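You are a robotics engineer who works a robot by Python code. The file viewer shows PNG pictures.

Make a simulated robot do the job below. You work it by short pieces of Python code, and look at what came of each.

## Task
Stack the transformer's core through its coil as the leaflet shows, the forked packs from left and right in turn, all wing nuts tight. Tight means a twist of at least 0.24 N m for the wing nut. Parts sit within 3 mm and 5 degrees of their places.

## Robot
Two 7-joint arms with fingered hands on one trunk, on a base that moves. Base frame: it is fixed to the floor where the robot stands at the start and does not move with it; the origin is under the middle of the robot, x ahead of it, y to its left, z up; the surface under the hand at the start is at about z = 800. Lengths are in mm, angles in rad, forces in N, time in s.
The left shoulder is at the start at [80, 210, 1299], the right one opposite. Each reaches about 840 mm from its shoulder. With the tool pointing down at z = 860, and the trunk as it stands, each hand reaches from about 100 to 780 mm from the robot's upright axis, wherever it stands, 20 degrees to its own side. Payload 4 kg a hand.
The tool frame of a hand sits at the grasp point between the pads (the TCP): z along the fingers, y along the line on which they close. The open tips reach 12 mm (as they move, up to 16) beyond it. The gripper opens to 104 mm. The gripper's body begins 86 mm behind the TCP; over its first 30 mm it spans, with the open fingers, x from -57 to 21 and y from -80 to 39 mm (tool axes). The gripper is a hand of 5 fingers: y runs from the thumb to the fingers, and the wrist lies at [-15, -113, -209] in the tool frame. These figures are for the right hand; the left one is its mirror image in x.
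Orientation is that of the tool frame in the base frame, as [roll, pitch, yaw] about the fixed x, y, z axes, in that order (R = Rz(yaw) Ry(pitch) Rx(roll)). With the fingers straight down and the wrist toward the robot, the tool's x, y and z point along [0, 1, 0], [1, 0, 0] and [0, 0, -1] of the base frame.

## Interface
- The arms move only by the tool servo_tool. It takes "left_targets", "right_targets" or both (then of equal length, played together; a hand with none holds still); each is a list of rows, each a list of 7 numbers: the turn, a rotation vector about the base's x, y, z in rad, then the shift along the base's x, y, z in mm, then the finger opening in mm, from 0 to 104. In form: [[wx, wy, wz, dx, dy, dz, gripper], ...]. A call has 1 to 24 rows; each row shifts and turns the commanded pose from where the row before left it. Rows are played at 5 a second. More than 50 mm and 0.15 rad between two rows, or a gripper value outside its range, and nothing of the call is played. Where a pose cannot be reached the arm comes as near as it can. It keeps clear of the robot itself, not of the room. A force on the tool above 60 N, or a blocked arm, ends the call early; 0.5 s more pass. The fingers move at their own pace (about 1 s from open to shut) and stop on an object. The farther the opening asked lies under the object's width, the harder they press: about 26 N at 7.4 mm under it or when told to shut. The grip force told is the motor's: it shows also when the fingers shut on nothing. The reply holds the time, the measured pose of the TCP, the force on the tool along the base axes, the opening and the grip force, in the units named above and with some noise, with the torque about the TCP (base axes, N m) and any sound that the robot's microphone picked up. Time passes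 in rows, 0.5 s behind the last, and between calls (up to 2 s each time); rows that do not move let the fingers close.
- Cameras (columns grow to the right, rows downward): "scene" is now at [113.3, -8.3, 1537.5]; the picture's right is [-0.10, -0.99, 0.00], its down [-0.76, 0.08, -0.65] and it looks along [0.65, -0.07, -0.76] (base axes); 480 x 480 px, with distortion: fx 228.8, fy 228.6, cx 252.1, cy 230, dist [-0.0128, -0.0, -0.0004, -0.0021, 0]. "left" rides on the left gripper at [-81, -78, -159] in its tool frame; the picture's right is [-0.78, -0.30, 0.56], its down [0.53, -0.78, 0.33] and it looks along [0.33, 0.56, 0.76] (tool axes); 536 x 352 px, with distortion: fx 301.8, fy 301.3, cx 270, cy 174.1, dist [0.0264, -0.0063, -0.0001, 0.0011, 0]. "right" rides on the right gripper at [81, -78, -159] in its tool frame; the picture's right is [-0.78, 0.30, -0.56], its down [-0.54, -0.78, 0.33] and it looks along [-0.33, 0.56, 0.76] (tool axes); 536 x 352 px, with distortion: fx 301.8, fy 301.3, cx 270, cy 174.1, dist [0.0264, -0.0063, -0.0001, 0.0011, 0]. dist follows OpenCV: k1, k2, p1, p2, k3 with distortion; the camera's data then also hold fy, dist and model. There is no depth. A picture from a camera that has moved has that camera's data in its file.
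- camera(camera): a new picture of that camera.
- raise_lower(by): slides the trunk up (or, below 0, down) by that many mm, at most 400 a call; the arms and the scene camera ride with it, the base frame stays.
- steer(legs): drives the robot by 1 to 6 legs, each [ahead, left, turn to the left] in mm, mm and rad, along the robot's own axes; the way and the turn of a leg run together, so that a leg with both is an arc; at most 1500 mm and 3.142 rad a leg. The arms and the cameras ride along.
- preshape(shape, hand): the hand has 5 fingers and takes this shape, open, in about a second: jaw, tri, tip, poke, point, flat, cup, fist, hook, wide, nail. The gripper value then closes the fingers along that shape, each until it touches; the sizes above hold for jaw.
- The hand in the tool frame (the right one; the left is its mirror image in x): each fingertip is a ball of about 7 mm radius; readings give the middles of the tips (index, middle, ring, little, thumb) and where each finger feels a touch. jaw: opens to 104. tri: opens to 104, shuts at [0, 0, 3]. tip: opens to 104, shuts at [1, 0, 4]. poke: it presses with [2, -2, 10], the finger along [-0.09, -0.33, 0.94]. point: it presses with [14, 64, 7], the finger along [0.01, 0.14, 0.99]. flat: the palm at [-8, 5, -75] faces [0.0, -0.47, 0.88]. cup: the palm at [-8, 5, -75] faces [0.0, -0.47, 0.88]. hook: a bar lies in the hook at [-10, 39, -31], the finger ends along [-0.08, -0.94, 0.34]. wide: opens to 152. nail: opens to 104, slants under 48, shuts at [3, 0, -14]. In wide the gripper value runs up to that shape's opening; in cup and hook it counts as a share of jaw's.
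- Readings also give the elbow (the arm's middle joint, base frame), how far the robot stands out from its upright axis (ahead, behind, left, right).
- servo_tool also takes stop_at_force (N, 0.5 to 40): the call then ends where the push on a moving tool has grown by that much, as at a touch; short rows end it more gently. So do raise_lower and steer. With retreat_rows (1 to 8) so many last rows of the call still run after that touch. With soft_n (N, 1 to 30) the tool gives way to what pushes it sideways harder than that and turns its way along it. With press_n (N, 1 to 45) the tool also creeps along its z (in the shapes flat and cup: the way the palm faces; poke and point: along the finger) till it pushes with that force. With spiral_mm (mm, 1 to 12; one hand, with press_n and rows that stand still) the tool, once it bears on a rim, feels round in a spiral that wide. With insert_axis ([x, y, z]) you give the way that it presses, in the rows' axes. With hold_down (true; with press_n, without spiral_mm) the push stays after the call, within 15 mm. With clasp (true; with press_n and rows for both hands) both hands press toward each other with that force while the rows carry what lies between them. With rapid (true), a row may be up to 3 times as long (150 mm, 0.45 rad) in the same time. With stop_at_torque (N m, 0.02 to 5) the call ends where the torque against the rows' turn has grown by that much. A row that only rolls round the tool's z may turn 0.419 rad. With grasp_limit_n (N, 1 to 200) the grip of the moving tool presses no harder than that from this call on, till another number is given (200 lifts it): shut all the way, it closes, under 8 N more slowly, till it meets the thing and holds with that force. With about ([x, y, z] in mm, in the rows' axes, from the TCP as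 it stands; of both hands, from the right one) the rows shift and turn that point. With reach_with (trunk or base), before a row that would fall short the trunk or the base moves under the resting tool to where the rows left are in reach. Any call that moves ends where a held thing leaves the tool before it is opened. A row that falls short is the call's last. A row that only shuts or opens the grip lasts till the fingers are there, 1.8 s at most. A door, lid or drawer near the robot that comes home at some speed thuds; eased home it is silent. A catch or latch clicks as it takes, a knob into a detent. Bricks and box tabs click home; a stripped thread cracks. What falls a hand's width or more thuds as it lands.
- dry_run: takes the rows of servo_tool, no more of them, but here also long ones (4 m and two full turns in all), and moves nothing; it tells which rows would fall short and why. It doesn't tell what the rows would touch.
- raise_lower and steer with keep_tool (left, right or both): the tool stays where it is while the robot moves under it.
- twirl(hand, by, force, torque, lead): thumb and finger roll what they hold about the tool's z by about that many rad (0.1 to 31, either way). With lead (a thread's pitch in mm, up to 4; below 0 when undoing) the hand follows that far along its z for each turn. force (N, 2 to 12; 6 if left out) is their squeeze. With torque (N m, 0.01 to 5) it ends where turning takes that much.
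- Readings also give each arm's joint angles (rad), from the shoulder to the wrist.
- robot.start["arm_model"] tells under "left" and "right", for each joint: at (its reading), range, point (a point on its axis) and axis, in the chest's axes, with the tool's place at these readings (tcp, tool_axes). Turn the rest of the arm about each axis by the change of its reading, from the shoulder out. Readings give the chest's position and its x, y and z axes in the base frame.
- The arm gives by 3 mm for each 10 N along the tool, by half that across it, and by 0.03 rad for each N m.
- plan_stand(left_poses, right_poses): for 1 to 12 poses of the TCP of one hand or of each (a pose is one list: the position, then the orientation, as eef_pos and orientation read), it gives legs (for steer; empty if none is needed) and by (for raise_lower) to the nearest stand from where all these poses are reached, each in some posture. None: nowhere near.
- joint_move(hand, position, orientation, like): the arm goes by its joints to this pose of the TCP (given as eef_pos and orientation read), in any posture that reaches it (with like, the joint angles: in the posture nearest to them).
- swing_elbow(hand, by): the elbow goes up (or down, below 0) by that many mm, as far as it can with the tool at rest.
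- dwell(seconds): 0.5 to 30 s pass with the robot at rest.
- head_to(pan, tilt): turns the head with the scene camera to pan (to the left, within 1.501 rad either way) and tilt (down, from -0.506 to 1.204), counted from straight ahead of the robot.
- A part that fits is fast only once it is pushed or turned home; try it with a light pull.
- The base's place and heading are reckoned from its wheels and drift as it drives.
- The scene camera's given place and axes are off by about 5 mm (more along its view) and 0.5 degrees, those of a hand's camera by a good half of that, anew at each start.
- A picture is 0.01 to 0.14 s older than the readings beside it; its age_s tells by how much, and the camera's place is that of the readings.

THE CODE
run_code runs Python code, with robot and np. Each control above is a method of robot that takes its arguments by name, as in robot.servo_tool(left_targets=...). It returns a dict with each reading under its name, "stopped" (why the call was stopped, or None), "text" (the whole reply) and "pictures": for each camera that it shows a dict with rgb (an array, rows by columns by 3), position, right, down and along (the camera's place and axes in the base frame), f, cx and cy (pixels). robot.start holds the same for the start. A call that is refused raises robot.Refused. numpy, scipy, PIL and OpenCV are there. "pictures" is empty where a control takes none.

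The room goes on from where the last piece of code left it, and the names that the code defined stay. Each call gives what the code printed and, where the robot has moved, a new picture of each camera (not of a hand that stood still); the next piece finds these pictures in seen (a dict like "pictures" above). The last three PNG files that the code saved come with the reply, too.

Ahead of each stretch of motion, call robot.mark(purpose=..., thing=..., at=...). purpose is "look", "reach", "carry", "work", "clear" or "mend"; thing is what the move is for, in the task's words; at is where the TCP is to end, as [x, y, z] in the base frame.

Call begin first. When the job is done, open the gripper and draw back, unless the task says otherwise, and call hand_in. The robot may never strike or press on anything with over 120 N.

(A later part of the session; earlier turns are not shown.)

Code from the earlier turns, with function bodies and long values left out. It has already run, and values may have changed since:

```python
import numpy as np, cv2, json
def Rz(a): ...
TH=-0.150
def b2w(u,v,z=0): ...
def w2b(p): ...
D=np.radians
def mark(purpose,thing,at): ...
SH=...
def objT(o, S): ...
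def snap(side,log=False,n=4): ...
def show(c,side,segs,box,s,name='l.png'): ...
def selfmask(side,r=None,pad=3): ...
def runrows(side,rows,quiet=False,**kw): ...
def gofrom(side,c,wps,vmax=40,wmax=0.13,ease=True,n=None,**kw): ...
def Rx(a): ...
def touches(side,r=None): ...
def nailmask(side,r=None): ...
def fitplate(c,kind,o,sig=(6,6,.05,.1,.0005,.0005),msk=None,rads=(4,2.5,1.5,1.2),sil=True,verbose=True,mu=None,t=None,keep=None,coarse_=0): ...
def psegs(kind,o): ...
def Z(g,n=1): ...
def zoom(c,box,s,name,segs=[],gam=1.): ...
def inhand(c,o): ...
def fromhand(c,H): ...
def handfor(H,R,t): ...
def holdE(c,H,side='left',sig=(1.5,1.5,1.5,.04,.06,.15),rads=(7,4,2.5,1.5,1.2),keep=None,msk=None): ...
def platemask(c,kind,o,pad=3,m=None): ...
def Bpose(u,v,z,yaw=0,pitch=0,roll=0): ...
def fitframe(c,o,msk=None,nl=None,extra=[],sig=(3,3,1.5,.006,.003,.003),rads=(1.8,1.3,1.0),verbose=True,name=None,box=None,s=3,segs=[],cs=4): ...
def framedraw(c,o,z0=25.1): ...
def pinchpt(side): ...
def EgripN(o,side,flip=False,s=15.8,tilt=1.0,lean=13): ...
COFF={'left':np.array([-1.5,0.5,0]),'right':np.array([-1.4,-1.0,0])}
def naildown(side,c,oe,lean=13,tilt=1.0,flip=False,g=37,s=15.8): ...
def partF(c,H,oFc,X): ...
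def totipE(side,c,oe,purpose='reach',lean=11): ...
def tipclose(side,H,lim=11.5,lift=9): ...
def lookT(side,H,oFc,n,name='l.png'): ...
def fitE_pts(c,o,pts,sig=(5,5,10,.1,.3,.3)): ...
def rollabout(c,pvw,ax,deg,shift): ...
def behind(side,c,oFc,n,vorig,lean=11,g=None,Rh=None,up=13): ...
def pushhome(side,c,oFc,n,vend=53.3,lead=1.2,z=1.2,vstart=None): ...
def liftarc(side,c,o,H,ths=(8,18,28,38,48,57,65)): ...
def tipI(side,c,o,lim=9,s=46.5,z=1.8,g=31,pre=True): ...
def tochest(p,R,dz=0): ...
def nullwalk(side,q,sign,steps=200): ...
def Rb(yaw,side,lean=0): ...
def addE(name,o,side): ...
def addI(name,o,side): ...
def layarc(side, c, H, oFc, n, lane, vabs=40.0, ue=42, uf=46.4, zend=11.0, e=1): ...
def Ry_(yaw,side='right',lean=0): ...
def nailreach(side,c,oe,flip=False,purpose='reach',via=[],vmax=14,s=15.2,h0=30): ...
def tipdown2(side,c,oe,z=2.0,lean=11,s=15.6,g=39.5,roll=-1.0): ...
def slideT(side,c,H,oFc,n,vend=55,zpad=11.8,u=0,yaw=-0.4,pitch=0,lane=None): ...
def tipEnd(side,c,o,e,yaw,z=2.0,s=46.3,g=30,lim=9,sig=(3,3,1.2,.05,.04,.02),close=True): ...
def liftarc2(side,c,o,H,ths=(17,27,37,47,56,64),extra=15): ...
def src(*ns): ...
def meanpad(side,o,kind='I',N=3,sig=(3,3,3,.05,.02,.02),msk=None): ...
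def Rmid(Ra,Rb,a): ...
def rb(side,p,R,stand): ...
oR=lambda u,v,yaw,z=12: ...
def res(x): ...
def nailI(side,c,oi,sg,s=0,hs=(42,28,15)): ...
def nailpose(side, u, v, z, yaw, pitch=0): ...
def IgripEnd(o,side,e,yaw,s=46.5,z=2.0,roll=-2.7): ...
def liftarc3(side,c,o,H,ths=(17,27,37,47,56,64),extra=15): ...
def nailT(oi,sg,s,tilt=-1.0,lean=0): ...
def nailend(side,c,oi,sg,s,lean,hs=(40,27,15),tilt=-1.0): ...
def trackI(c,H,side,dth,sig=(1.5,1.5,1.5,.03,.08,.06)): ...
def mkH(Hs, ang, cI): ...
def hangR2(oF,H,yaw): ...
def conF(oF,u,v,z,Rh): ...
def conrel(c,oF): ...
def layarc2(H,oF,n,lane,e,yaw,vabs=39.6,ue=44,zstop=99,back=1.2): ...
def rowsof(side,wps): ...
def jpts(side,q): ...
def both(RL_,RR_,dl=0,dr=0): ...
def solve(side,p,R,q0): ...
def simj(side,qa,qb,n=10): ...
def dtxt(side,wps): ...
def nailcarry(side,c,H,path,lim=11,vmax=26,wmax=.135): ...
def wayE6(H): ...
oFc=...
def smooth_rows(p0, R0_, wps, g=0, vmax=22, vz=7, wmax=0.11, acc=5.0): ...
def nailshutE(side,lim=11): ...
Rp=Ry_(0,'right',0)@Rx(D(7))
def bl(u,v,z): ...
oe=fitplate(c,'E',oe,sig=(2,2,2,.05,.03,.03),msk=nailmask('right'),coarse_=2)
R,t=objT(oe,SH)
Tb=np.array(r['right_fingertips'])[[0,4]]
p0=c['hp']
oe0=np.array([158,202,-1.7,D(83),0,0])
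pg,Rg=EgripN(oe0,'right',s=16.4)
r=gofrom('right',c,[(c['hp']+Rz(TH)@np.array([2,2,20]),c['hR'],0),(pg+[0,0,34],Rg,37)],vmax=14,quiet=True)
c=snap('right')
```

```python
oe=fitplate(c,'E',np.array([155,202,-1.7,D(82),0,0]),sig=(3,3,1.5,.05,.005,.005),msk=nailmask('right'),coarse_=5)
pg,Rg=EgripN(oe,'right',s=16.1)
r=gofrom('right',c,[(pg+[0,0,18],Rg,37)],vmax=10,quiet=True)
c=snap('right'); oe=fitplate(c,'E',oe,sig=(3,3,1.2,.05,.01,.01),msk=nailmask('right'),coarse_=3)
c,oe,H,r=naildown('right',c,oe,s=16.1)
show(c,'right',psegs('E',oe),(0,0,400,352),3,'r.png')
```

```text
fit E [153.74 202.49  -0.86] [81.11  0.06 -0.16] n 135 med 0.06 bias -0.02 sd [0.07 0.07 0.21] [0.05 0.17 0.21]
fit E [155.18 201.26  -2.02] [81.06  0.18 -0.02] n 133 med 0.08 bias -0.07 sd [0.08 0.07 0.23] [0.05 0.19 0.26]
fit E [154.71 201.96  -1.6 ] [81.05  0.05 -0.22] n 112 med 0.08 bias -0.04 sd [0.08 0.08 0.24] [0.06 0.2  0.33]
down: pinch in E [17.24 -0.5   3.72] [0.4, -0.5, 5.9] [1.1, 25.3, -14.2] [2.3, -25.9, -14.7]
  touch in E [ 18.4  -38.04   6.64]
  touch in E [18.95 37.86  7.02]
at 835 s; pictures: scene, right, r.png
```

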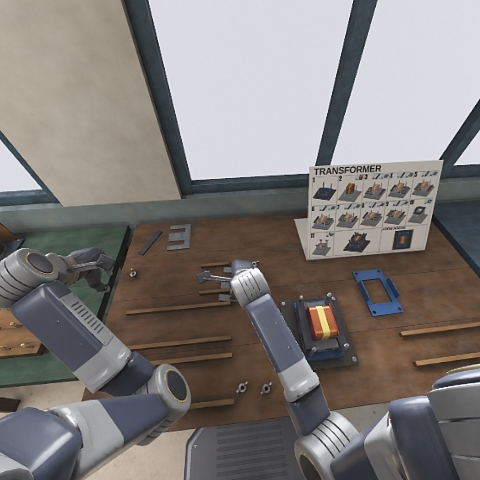

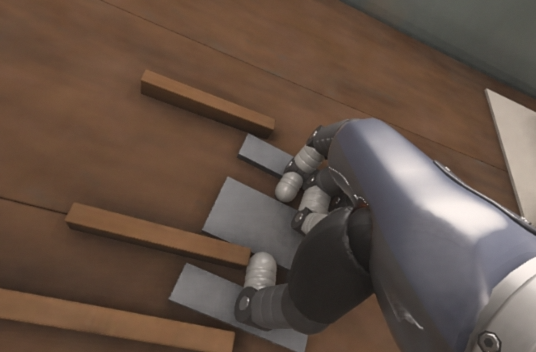

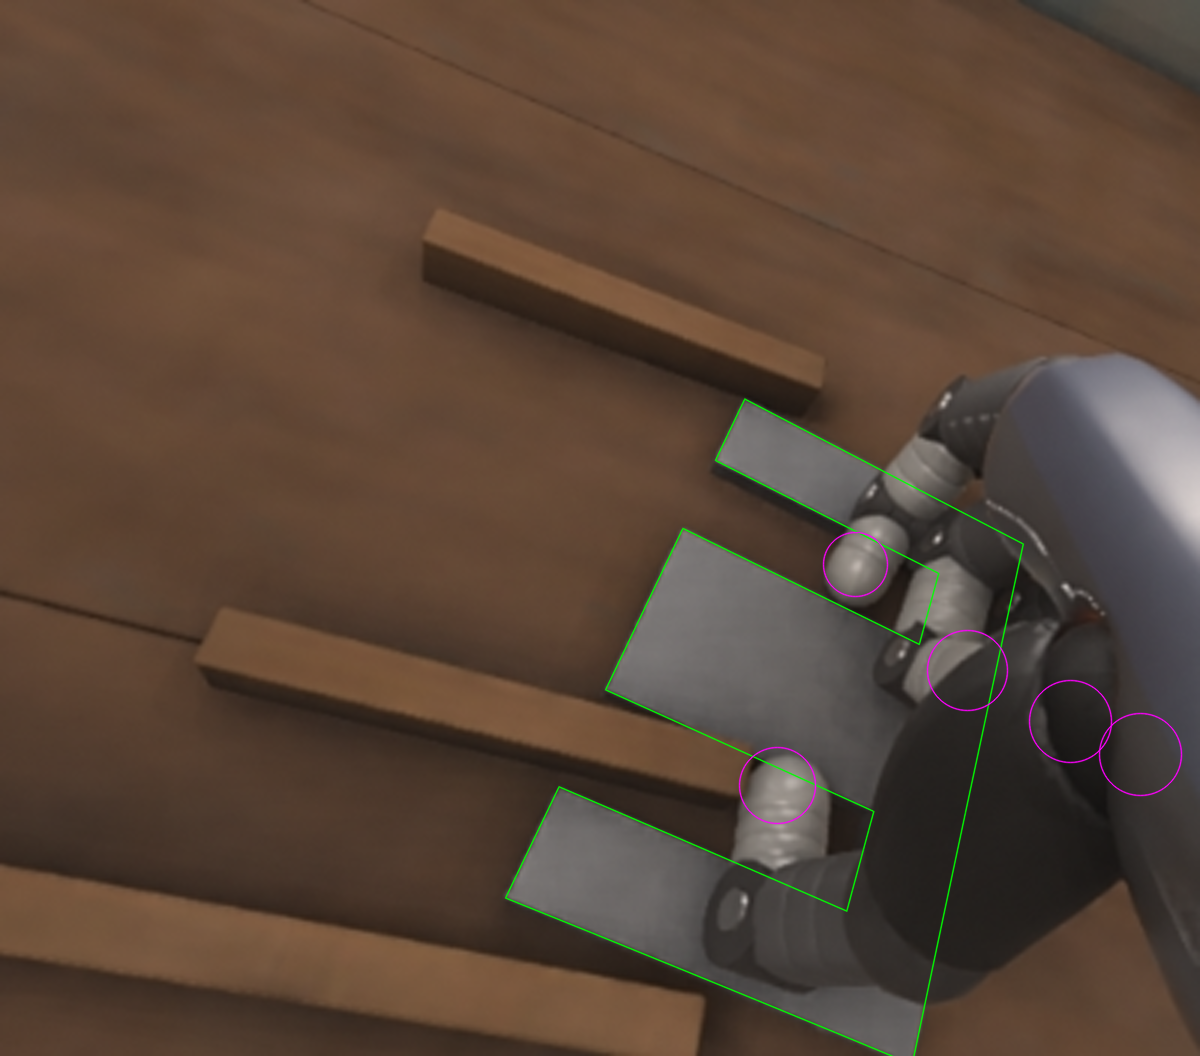

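```python
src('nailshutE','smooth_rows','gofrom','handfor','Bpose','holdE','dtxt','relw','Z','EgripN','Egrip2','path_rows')
side='right'
c=snap(side); oe=fitplate(c,'E',oe,sig=(2,2,1,.05,.02,.02),msk=nailmask(side)); H=inhand(c,oe); print(oe, H[0].T@(pinchpt(side)-H[1]))
show(c,side,psegs('E',oe),(0,0,536,352),2)
```

```text
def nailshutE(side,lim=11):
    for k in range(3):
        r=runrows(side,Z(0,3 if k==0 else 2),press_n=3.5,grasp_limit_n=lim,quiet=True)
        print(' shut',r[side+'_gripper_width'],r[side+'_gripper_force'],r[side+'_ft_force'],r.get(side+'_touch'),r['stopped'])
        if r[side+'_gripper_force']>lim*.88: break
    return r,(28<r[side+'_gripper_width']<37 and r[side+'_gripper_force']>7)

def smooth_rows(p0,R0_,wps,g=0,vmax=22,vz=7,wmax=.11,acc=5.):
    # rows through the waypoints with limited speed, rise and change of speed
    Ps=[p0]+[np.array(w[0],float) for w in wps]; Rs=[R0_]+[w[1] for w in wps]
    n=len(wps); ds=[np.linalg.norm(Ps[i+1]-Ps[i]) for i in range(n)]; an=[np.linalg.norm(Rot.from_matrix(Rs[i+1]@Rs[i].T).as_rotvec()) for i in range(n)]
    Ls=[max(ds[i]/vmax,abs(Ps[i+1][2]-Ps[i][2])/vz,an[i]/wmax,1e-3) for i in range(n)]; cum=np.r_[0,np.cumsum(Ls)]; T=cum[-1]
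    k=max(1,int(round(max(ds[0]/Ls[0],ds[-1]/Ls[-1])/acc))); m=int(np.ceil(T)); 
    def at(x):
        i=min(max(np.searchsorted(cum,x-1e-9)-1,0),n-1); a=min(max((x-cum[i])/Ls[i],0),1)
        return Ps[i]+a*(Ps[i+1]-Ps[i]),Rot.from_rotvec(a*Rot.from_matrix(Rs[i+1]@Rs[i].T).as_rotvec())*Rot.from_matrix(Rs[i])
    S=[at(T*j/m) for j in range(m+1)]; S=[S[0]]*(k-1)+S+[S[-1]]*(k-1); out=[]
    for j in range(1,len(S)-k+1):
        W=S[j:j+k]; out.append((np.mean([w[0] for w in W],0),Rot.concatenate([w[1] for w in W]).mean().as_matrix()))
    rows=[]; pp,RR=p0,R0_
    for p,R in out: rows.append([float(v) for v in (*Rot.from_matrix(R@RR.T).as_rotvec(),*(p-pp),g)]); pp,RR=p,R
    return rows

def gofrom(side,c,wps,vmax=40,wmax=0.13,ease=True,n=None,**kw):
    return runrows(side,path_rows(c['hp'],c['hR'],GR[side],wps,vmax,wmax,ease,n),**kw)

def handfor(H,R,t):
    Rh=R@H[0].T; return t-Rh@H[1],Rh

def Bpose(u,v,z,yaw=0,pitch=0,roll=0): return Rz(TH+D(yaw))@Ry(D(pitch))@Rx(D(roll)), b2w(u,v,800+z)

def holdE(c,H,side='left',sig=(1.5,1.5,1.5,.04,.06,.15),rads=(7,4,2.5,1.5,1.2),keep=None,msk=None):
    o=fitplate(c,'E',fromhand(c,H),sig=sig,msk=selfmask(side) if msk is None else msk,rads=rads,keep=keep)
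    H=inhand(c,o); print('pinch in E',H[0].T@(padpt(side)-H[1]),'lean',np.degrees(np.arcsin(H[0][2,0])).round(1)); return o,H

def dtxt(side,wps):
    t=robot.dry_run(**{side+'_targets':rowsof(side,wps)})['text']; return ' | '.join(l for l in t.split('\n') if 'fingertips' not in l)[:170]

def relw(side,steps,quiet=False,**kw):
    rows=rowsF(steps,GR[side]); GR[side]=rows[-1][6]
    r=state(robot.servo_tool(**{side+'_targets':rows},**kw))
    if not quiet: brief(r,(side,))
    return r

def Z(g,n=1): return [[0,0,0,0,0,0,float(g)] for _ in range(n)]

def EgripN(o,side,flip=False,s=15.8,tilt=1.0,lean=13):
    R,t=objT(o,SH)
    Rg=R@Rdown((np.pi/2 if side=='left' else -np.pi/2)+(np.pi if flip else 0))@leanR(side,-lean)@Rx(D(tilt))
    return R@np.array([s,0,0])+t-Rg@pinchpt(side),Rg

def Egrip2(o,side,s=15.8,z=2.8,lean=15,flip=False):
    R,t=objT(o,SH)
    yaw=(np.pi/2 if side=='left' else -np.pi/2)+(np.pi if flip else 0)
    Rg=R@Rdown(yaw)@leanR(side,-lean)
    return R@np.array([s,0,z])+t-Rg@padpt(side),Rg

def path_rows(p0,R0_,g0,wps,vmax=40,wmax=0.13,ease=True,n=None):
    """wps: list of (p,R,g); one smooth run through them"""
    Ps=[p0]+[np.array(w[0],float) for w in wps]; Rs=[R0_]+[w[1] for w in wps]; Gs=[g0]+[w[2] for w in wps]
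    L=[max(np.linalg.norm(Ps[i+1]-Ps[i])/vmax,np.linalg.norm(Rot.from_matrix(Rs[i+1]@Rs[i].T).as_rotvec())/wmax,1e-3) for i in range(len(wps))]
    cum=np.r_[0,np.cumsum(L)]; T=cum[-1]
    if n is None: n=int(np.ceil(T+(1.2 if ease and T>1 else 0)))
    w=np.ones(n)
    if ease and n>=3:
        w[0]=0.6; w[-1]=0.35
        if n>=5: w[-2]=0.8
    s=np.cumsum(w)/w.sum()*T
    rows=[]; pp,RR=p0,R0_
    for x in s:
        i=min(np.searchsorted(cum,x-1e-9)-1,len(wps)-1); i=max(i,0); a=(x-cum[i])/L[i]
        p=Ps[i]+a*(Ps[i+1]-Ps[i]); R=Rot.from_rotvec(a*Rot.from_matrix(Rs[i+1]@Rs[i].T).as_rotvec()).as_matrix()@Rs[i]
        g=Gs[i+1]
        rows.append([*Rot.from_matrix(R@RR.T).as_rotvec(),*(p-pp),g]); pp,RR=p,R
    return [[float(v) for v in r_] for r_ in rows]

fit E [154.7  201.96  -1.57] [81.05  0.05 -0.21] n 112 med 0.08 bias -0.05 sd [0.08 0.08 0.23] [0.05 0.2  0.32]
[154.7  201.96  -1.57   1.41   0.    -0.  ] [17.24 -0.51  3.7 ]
at 835 s; pictures: l.png
```

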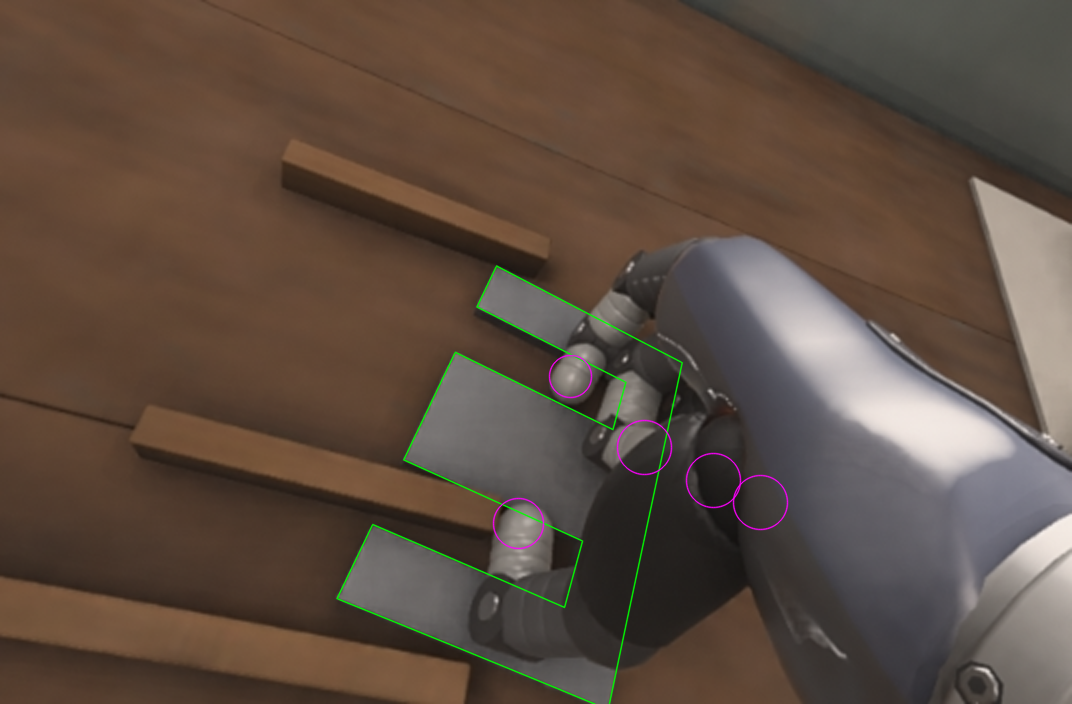

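```python
RE,tE=objT(oe,SH); ex=RE[:,0]
mark('mend','forked pack',c['hp']-ex*1.0)
r=runrows(side,[[0,0,0,*map(float,-ex*1.0+[0,0,1.2]),37.],[0,0,0,0,0,-1.2,37.]],quiet=True); print(r['right_ft_force'],r.get('right_touch'),r['stopped'])
c=snap(side); oe=fitplate(c,'E',oe,sig=(2,2,1,.05,.02,.02),msk=nailmask(side)); H=inhand(c,oe); print(H[0].T@(pinchpt(side)-H[1]))
```

```text
[0.4, -0.3, 2.7] [[-0.4, 37.6, -10.9], None, None, None, [-1.1, -38.4, -9.8]] None
fit E [154.74 201.97  -1.7 ] [81.03 -0.   -0.28] n 120 med 0.08 bias -0.02 sd [0.08 0.07 0.22] [0.05 0.19 0.3 ]
[16.79 -0.24  3.82]
at 835 s; pictures: scene
```

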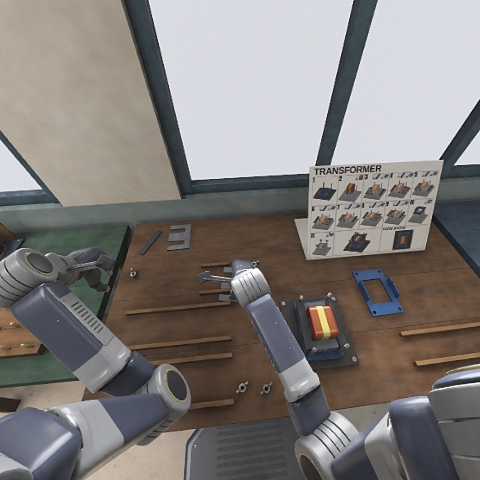

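```python
ph,Rh=handfor(H,*Bpose(182.5,255,13.2,90))
wps=[(c['hp']+[0,0,27],c['hR'],0),(ph+[0,0,9],Rh,0),(ph,Rh,0)]
rows=smooth_rows(c['hp'],c['hR'],wps,0,vmax=18,vz=7,wmax=.08,acc=4.)
print(len(rows),np.round(np.array(rows)[:,3:6],1).tolist())
print(robot.dry_run(right_targets=rows)['text'][:200])
mark('reach','forked pack',c['hp'])
r,ok=nailshutE('right')
if ok:
    mark('carry','forked pack',ph)
    r=runrows(side,rows)
    if not r['stopped']:
        r=runrows(side,Z(37,1),quiet=True); print(r[side+'_ft_force'],r.get(side+'_touch'))
c=snap(side); oe=fitplate(c,'E',fromhand(c,H),sig=(3,3,2,.08,.05,.05),msk=nailmask(side),coarse_=3)
show(c,side,psegs('E',oe),(0,0,536,352),2)
```

```text
10 [[0.0, 0.0, 3.3], [0.0, 0.0, 6.5], [0.0, 0.0, 6.5], [0.0, 0.0, 6.5], [4.0, 6.1, 3.3], [8.6, 13.2, -0.4], [9.2, 14.1, -0.9], [7.4, 11.4, -2.0], [2.9, 4.4, -4.8], [0.0, 0.0, -3.3]]
every row is in reach
right fingertips at the last pose, as now bent (base frame): [[956.0, 96.0, 823.0], [924.0, 83.0, 854.0], [918.0, 65.0, 858.0], [916.0, 54.0, 861.0], [904.0, 103.0, 824.0]]
 shut 32.6 11.0 [0.1, 0.4, 2.6] [[-2.0, 18.9, -8.6], None, None, None, [-2.4, -20.1, -9.1]] None
right p [931.3 101.2 811.4] bench [185.98 277.1  811.4 ] yaw -0.28 zaxis [ 0.02  0.22 -0.98] F [-0.3, 0.3, 0.9] M [0.02, -0.02, 0.02] w 31.6 gf 10.5
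t 838.9 stopped: None ['right_touch: [[-1.9, 19.5, -8.1], -, -, -, [-2.4, -18.6, -7.0]]', "right joints allow a turn about the tool's z of: [2.269, -2.793]", 'stops so far: 1']
[0.6, 0.3, 1.0] [[0.1, 38.6, -11.2], None, None, None, [-1.3, -38.5, -9.8]]
fit E [181.33 254.65  11.74] [89.74  0.34 -0.4 ] n 120 med 0.08 bias -0.03 sd [0.1  0.06 0.22] [0.06 0.18 0.27]
at 840 s; pictures: scene, right, l.png
```

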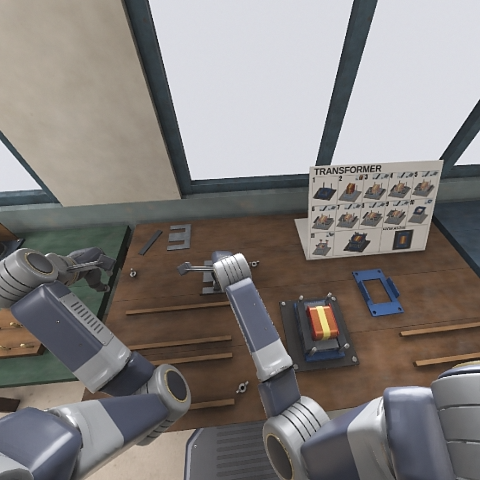

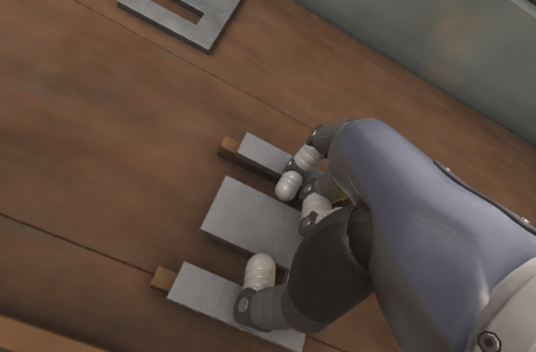

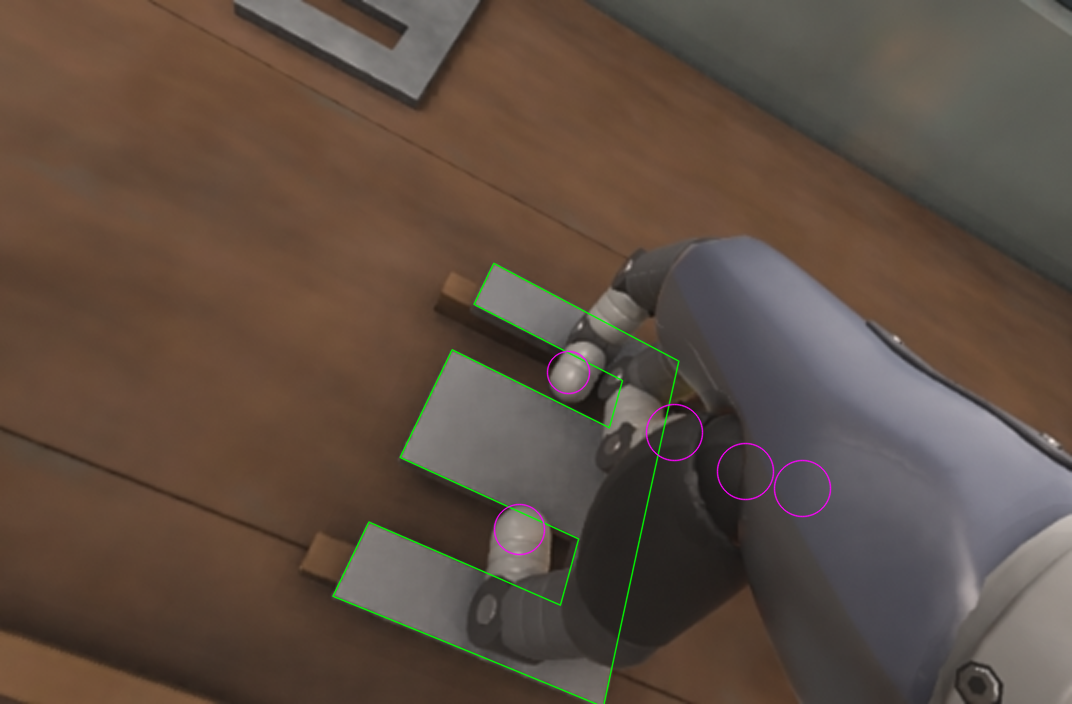

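```python
c,oe=totipE(side,c,oe)
c,oe,H,r=tipdown2(side,c,oe,z=2.2,s=16.0,roll=-1.5)
show(c,side,psegs('E',oe),(100,60,400,352),3)
```

```text
fit E [182.63 254.75  12.72] [89.68  0.19 -0.09] n 154 med 0.05 bias -0.02 sd [0.13 0.06 0.34] [0.06 0.25 0.24]
fit E [182.06 255.08  12.48] [89.69  0.11 -0.12] n 142 med 0.07 bias -0.05 sd [0.1  0.07 0.23] [0.06 0.2  0.29]
down None [0.6, 0.0, -0.6] None
fit E [182.83 255.34  12.61] [89.66  0.04  0.24] n 139 med 0.07 bias -0.06 sd [0.09 0.06 0.18] [0.05 0.16 0.24]
pinch in E [15.45 -0.6   2.48] thumb [15.53 18.41  2.41] index [ 15.4  -19.61   2.36]
at 845 s; pictures: scene, right, l.png
```

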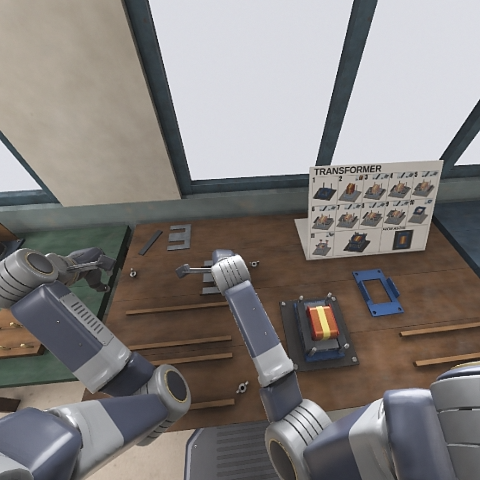

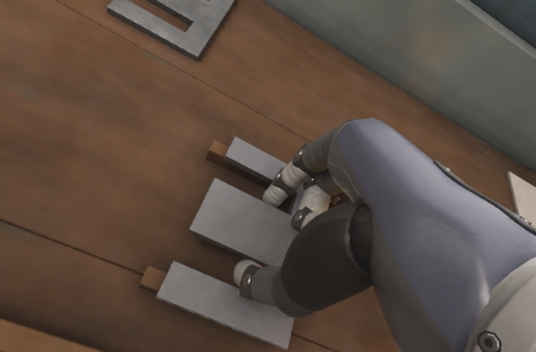

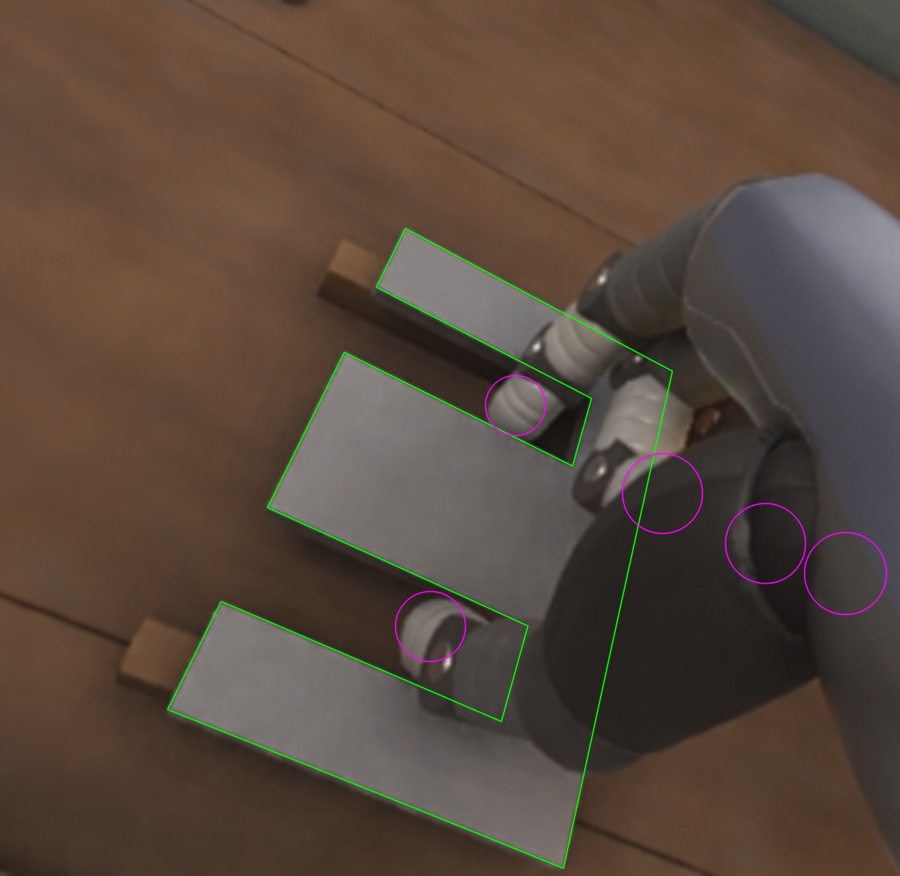

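```python
mark('carry','forked pack',c['hp']+[0,0,9])
c,o,H,r=tipclose(side,H)
print(r.get('right_touch'), r['right_ft_force'], r['right_gripper_width'])
show(c,side,psegs('E',o),(100,60,400,352),3)
```

```text
shut 32.0 11.1 [[0.2, 17.7, 3.8], None, None, None, [0.3, -20.1, 4.0]] [-0.3, 0.5, 0.6]
right p [929.8  96.8 828. ] bench [185.15 272.53 828.  ] yaw -0.79 zaxis [ 0.06  0.18 -0.98] F [-0.3, 0.5, -3.5] M [0.01, 0.01, 0.0] w 31.8 gf 12.1
t 847.2 stopped: None ['right_touch: [[0.2, 17.8, 4.1], -, -, -, [0.5, -19.8, 3.0]]', "right joints allow a turn about the tool's z of: [2.443, -3.316]", 'stops so far: 1']
fit E [183.67 254.6   22.53] [89.91 -0.15  2.06] n 135 med 0.08 bias -0.07 sd [0.09 0.06 0.17] [0.05 0.16 0.26]
pinch in E [15.72 -0.46  2.84] lean 12.7
[[0.2, 17.8, 4.1], None, None, None, [0.5, -19.8, 3.0]] [-0.3, 0.5, -3.5] 31.8
at 847 s; pictures: scene, right, l.png
```

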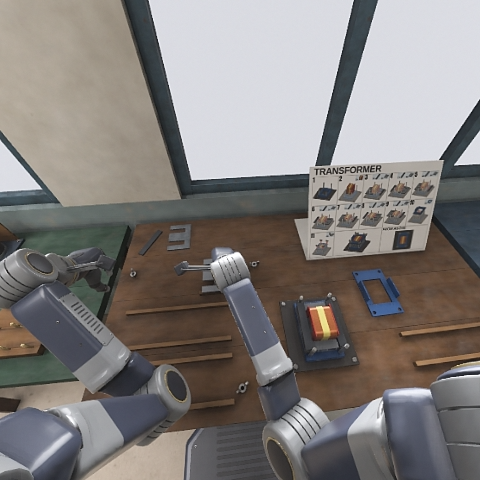

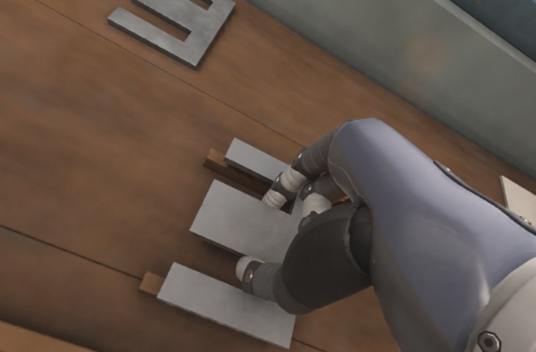

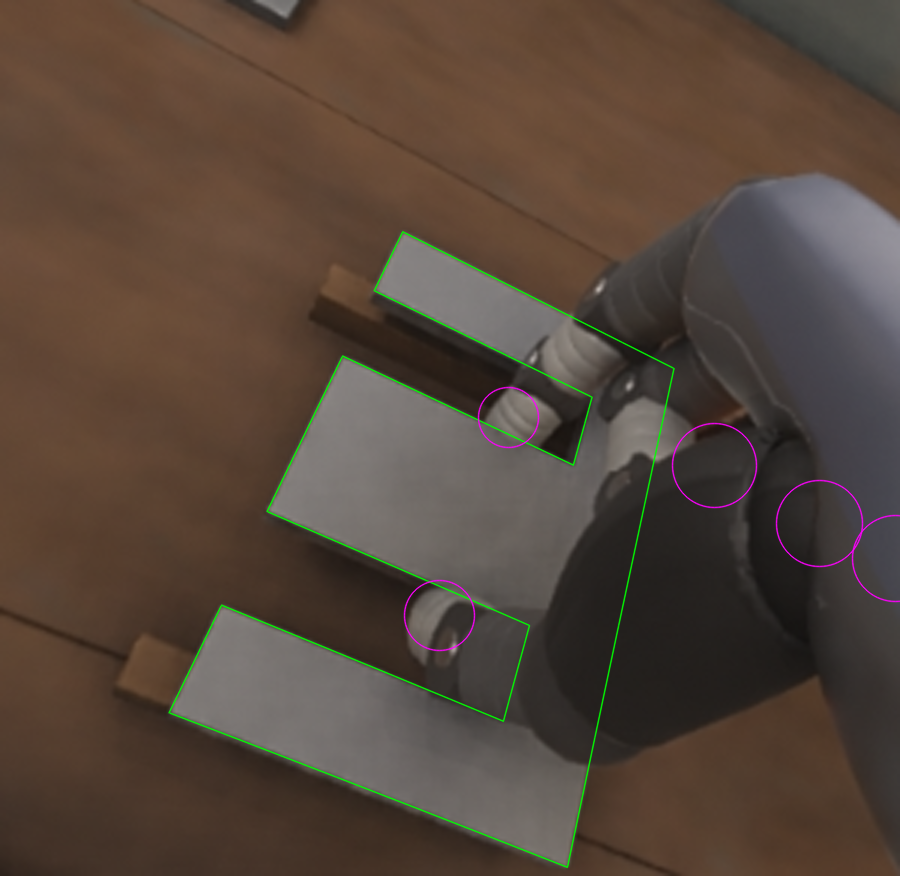

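```python
W6=wayE6(H)
pA,RA=handfor(H,*Bpose(150,165,78,90))
wps=[(c['hp']+[0,0,10],c['hR'],0),(pA,RA,0)]
rows=smooth_rows(c['hp'],c['hR'],wps,0,vmax=16,vz=6,wmax=.08,acc=3.)
print(len(rows),robot.dry_run(right_targets=rows)['text'][:60])
mark('carry','forked pack',W6[-1][0])
r=runrows(side,rows)
c=snap(side); o,H=holdE(c,H,side)
show(c,side,psegs('E',o),(0,0,536,352),2)
```

```text
14 every row is in reach
right fingertips at the last pose, as 
right p [883.4  10.9 884.5] bench [152.11 180.66 884.5 ] yaw -0.52 zaxis [ 0.06  0.21 -0.97] F [-0.1, -0.8, -2.8] M [0.01, 0.03, -0.01] w 31.7 gf 11.7
t 850.2 stopped: None ['right_touch: [[0.0, 18.9, 4.2], -, -, -, [-0.3, -19.3, 3.2]]', "right joints allow a turn about the tool's z of: [3.142, -4.014]", 'stops so far: 1']
fit E [148.93 163.95  77.97] [90.48 -0.38  0.69] n 139 med 0.07 bias -0.0 sd [0.08 0.06 0.18] [0.05 0.16 0.26]
pinch in E [15.8  -0.36  3.16] lean 13.4
at 850 s; pictures: scene, right, l.png
```

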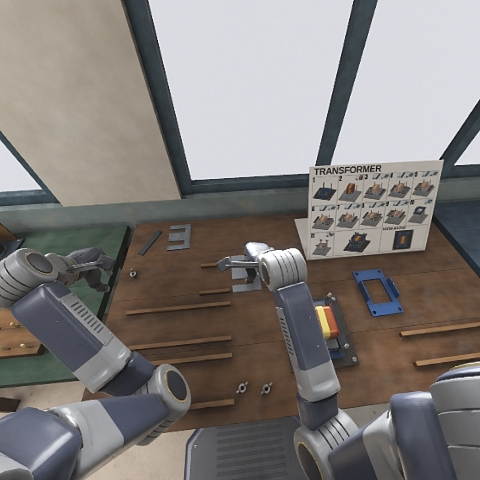

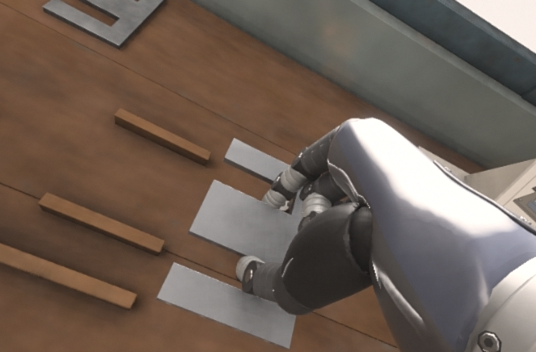

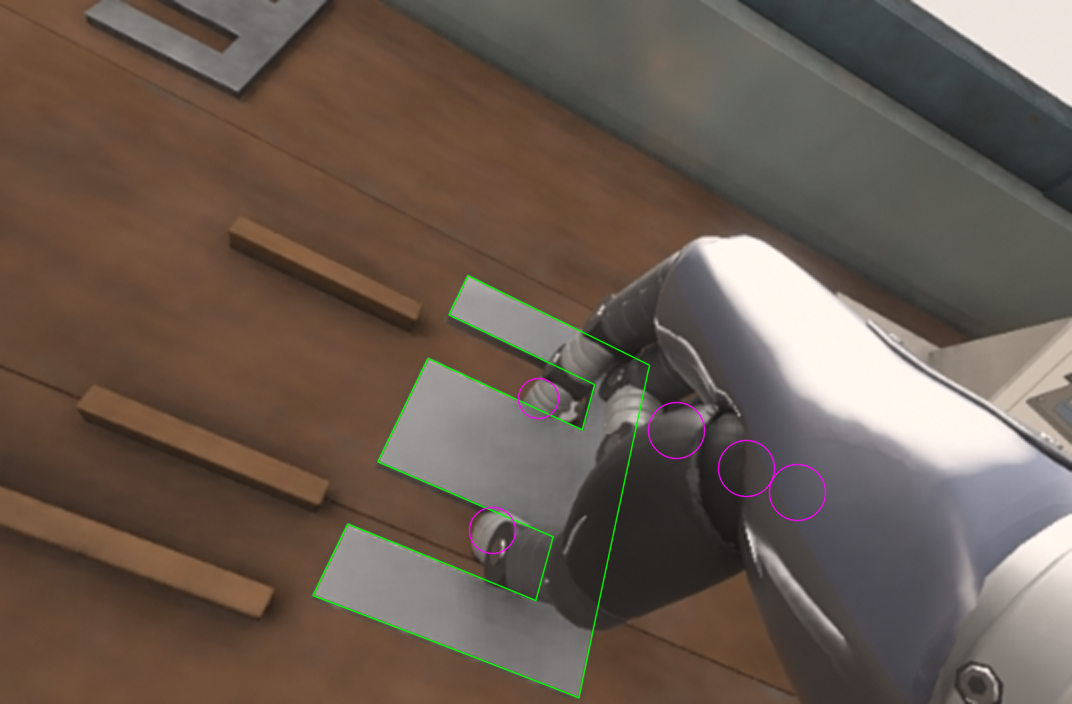

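```python
W6=wayE6(H)
rows=smooth_rows(c['hp'],c['hR'],W6[1:],0,vmax=25,vz=8,wmax=.08,acc=5.)
print(len(rows),robot.dry_run(right_targets=rows[:24])['text'][:60])
if len(rows)<=24:
    r=runrows(side,rows)
    c=snap(side); o=fromhand(c,H); m=platemask(c,'E',o,m=selfmask(side))
    show(c,side,psegs('E',o)+framedraw(c,oFc),(0,0,400,352),3)
```

```text
23 every row is in reach
right fingertips at the last pose, as 
right p [ 695.3 -236.7  868.2] bench [  3.12 -92.27 868.2 ] yaw -0.77 zaxis [ 0.04  0.12 -0.99] F [-0.2, 0.2, -3.3] M [0.02, 0.01, -0.04] w 30.9 gf 11.7
t 855.7 stopped: None ['right_touch: [[0.4, 18.9, 3.3], -, -, -, [-0.7, -19.0, 2.9]]', "right joints allow a turn about the tool's z of: [1.396, -2.793]", 'stops so far: 1']
at 856 s; pictures: scene, right, l.png
```

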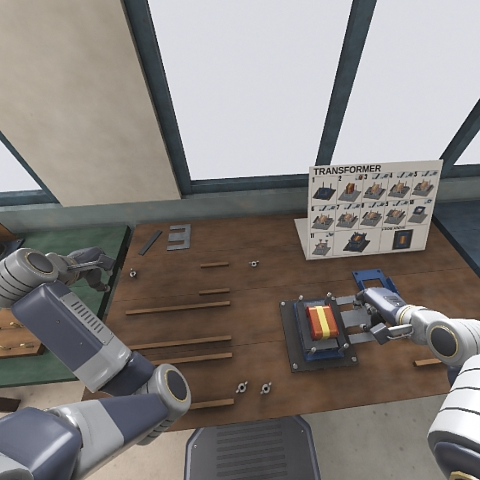

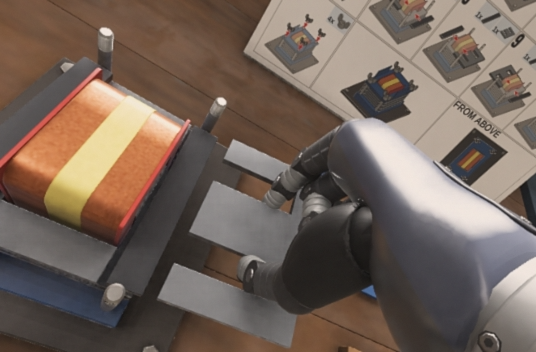

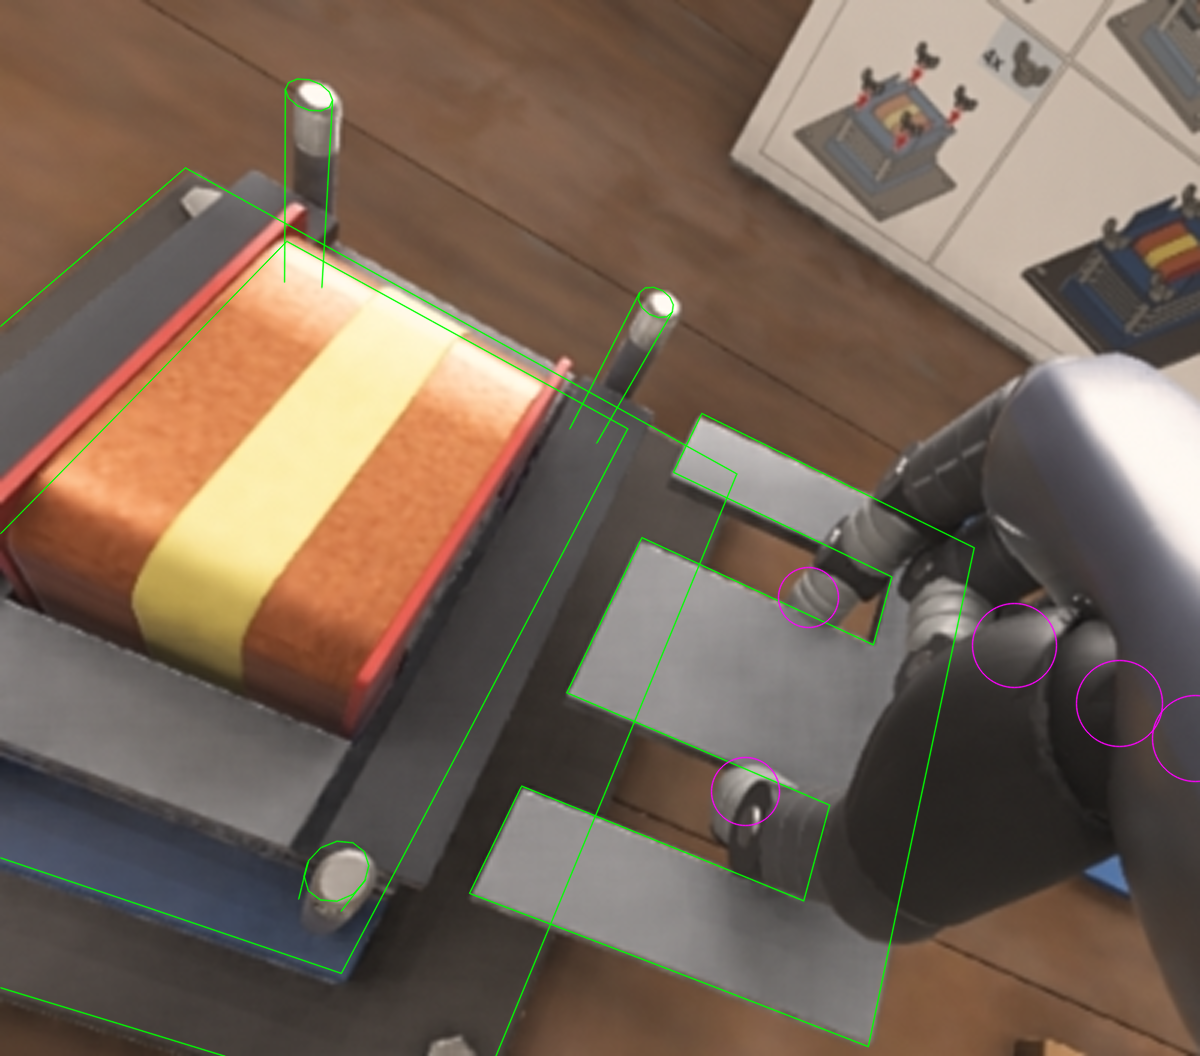

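```python
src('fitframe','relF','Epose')
c=snap(side); o=fromhand(c,H); m=platemask(c,'E',o,m=selfmask(side))
oFc=fitframe(c,oFc,m,nl=6,cs=6)
c,o,H,oFc=lookT(side,H,oFc,6)
```

```text
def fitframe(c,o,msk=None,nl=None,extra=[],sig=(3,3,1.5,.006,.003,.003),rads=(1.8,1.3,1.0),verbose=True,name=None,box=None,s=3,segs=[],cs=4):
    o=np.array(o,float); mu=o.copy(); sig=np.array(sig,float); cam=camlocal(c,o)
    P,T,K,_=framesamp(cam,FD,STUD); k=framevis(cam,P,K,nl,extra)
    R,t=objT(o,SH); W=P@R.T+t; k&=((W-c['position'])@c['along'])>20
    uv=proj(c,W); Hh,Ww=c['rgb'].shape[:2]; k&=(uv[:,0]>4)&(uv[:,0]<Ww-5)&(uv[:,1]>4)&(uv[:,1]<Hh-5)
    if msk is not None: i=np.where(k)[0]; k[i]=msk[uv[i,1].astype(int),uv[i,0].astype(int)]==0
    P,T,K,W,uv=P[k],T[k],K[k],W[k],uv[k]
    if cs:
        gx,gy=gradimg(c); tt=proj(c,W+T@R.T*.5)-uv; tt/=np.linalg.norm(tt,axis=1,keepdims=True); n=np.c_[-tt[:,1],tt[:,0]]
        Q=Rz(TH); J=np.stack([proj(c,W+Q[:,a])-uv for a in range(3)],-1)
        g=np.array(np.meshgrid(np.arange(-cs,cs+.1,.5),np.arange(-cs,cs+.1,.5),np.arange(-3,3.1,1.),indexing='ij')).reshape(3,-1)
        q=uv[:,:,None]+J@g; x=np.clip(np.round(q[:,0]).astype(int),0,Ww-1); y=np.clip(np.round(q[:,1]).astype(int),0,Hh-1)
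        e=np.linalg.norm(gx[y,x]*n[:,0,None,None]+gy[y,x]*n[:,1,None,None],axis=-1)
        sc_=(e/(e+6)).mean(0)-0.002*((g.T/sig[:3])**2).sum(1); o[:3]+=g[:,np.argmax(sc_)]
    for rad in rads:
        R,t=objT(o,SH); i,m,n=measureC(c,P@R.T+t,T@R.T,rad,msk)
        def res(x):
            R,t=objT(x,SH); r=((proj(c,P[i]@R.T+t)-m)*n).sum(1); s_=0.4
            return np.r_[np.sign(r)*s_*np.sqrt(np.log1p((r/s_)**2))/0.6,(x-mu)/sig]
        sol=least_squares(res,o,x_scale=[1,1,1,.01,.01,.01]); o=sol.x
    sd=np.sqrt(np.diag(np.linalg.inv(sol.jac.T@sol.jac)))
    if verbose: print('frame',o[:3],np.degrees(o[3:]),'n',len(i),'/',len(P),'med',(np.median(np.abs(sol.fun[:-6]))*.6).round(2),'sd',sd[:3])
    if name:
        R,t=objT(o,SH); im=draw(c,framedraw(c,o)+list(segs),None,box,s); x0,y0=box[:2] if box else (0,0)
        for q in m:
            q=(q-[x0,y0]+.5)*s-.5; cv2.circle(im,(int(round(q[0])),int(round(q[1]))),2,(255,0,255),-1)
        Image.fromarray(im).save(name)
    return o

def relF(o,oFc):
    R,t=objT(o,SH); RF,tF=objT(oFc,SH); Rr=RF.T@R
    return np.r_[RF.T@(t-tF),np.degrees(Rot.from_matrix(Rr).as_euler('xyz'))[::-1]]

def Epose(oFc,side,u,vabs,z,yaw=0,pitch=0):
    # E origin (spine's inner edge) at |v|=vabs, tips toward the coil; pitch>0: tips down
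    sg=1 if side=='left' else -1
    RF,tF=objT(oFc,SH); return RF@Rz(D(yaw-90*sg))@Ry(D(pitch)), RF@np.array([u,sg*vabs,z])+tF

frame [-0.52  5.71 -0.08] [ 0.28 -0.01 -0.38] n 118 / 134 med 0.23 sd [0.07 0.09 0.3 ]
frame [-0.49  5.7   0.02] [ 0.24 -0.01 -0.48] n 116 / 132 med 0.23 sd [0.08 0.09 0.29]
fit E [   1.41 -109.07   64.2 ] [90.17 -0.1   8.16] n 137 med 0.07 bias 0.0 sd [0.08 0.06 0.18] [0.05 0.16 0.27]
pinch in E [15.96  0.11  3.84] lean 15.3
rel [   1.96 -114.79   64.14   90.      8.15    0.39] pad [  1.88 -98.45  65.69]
at 856 s; pictures: l.png
```

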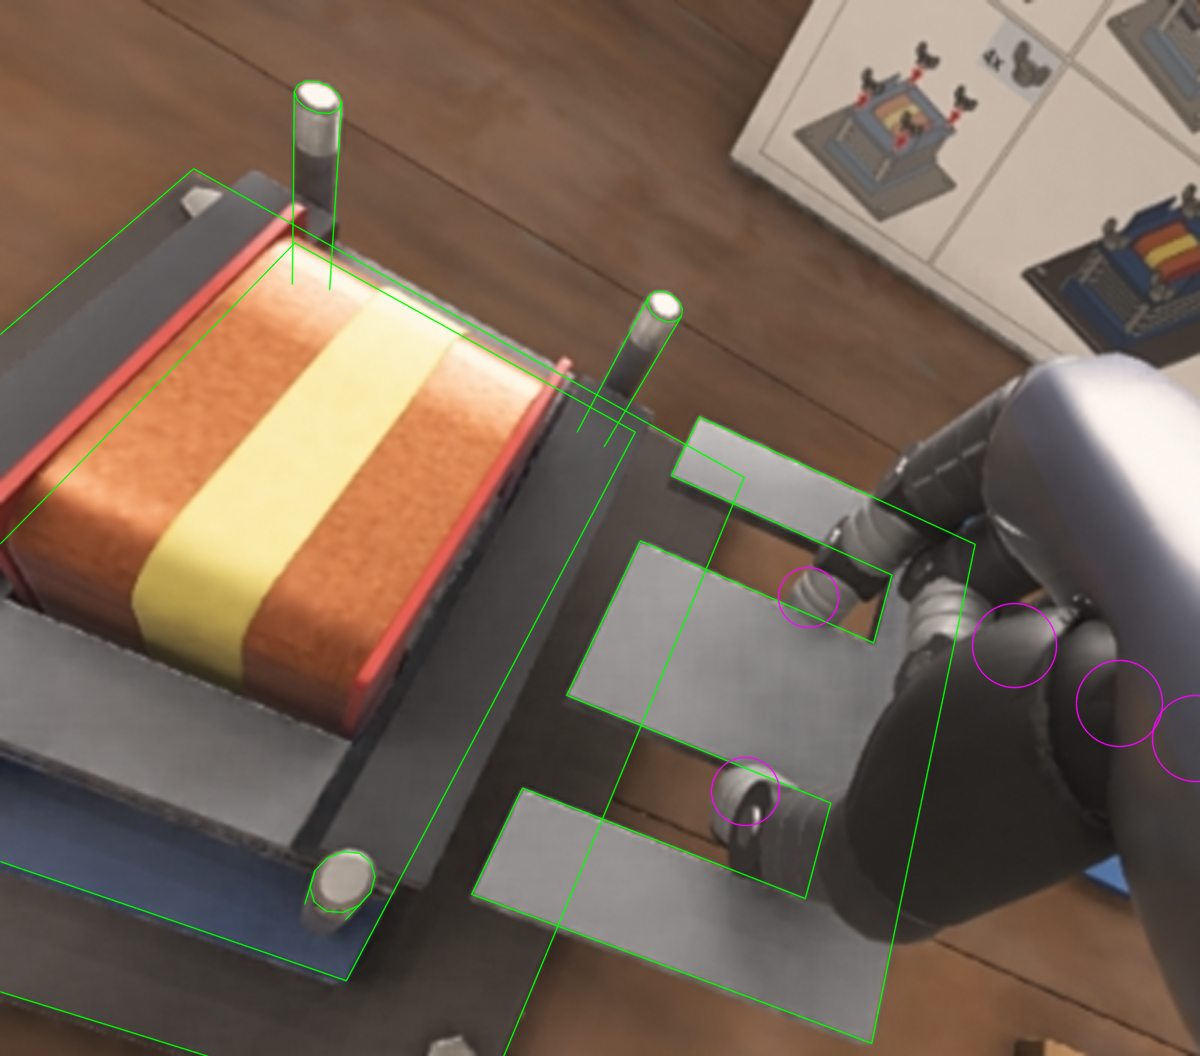

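```python
r=slideT(side,c,H,oFc,6,vend=56.5,zpad=11.4,pitch=6.3,yaw=-0.2)
c,o,H,oFc=lookT(side,H,oFc,6)
```

```text
right p [ 702.3 -177.3  871.2] bench [  1.17 -32.49 871.2 ] yaw -0.95 zaxis [ 0.06  0.15 -0.99] F [-0.5, -0.2, -3.1] M [0.02, 0.01, 0.0] w 31.0 gf 11.9
t 858.8 stopped: None ['right_touch: [[0.9, 18.5, 4.4], -, -, -, [0.2, -18.8, 3.1]]', "right joints allow a turn about the tool's z of: [1.396, -2.618]", 'stops so far: 1']
  touch 0 [0.9, 18.5, 4.4] bench [ 19.81 -31.23 867.55]
  touch 4 [0.2, -18.8, 3.1] bench [-17.52 -31.51 867.6 ]
frame [ 0.05  5.72 -1.12] [ 0.52 -0.07 -0.55] n 145 / 161 med 0.21 sd [0.07 0.11 0.41]
fit E [  0.04 -50.09  63.68] [89.96 -0.43  5.28] n 48 med 0.07 bias -0.07 sd [0.15 0.24 0.42] [0.12 0.26 1.05]
pinch in E [15.84  0.01  3.51] lean 14.2
rel [  0.11 -55.88  64.73  89.47   5.22   0.12] pad [  0.25 -39.78  66.79]
at 859 s; pictures: scene, right, l.png
```

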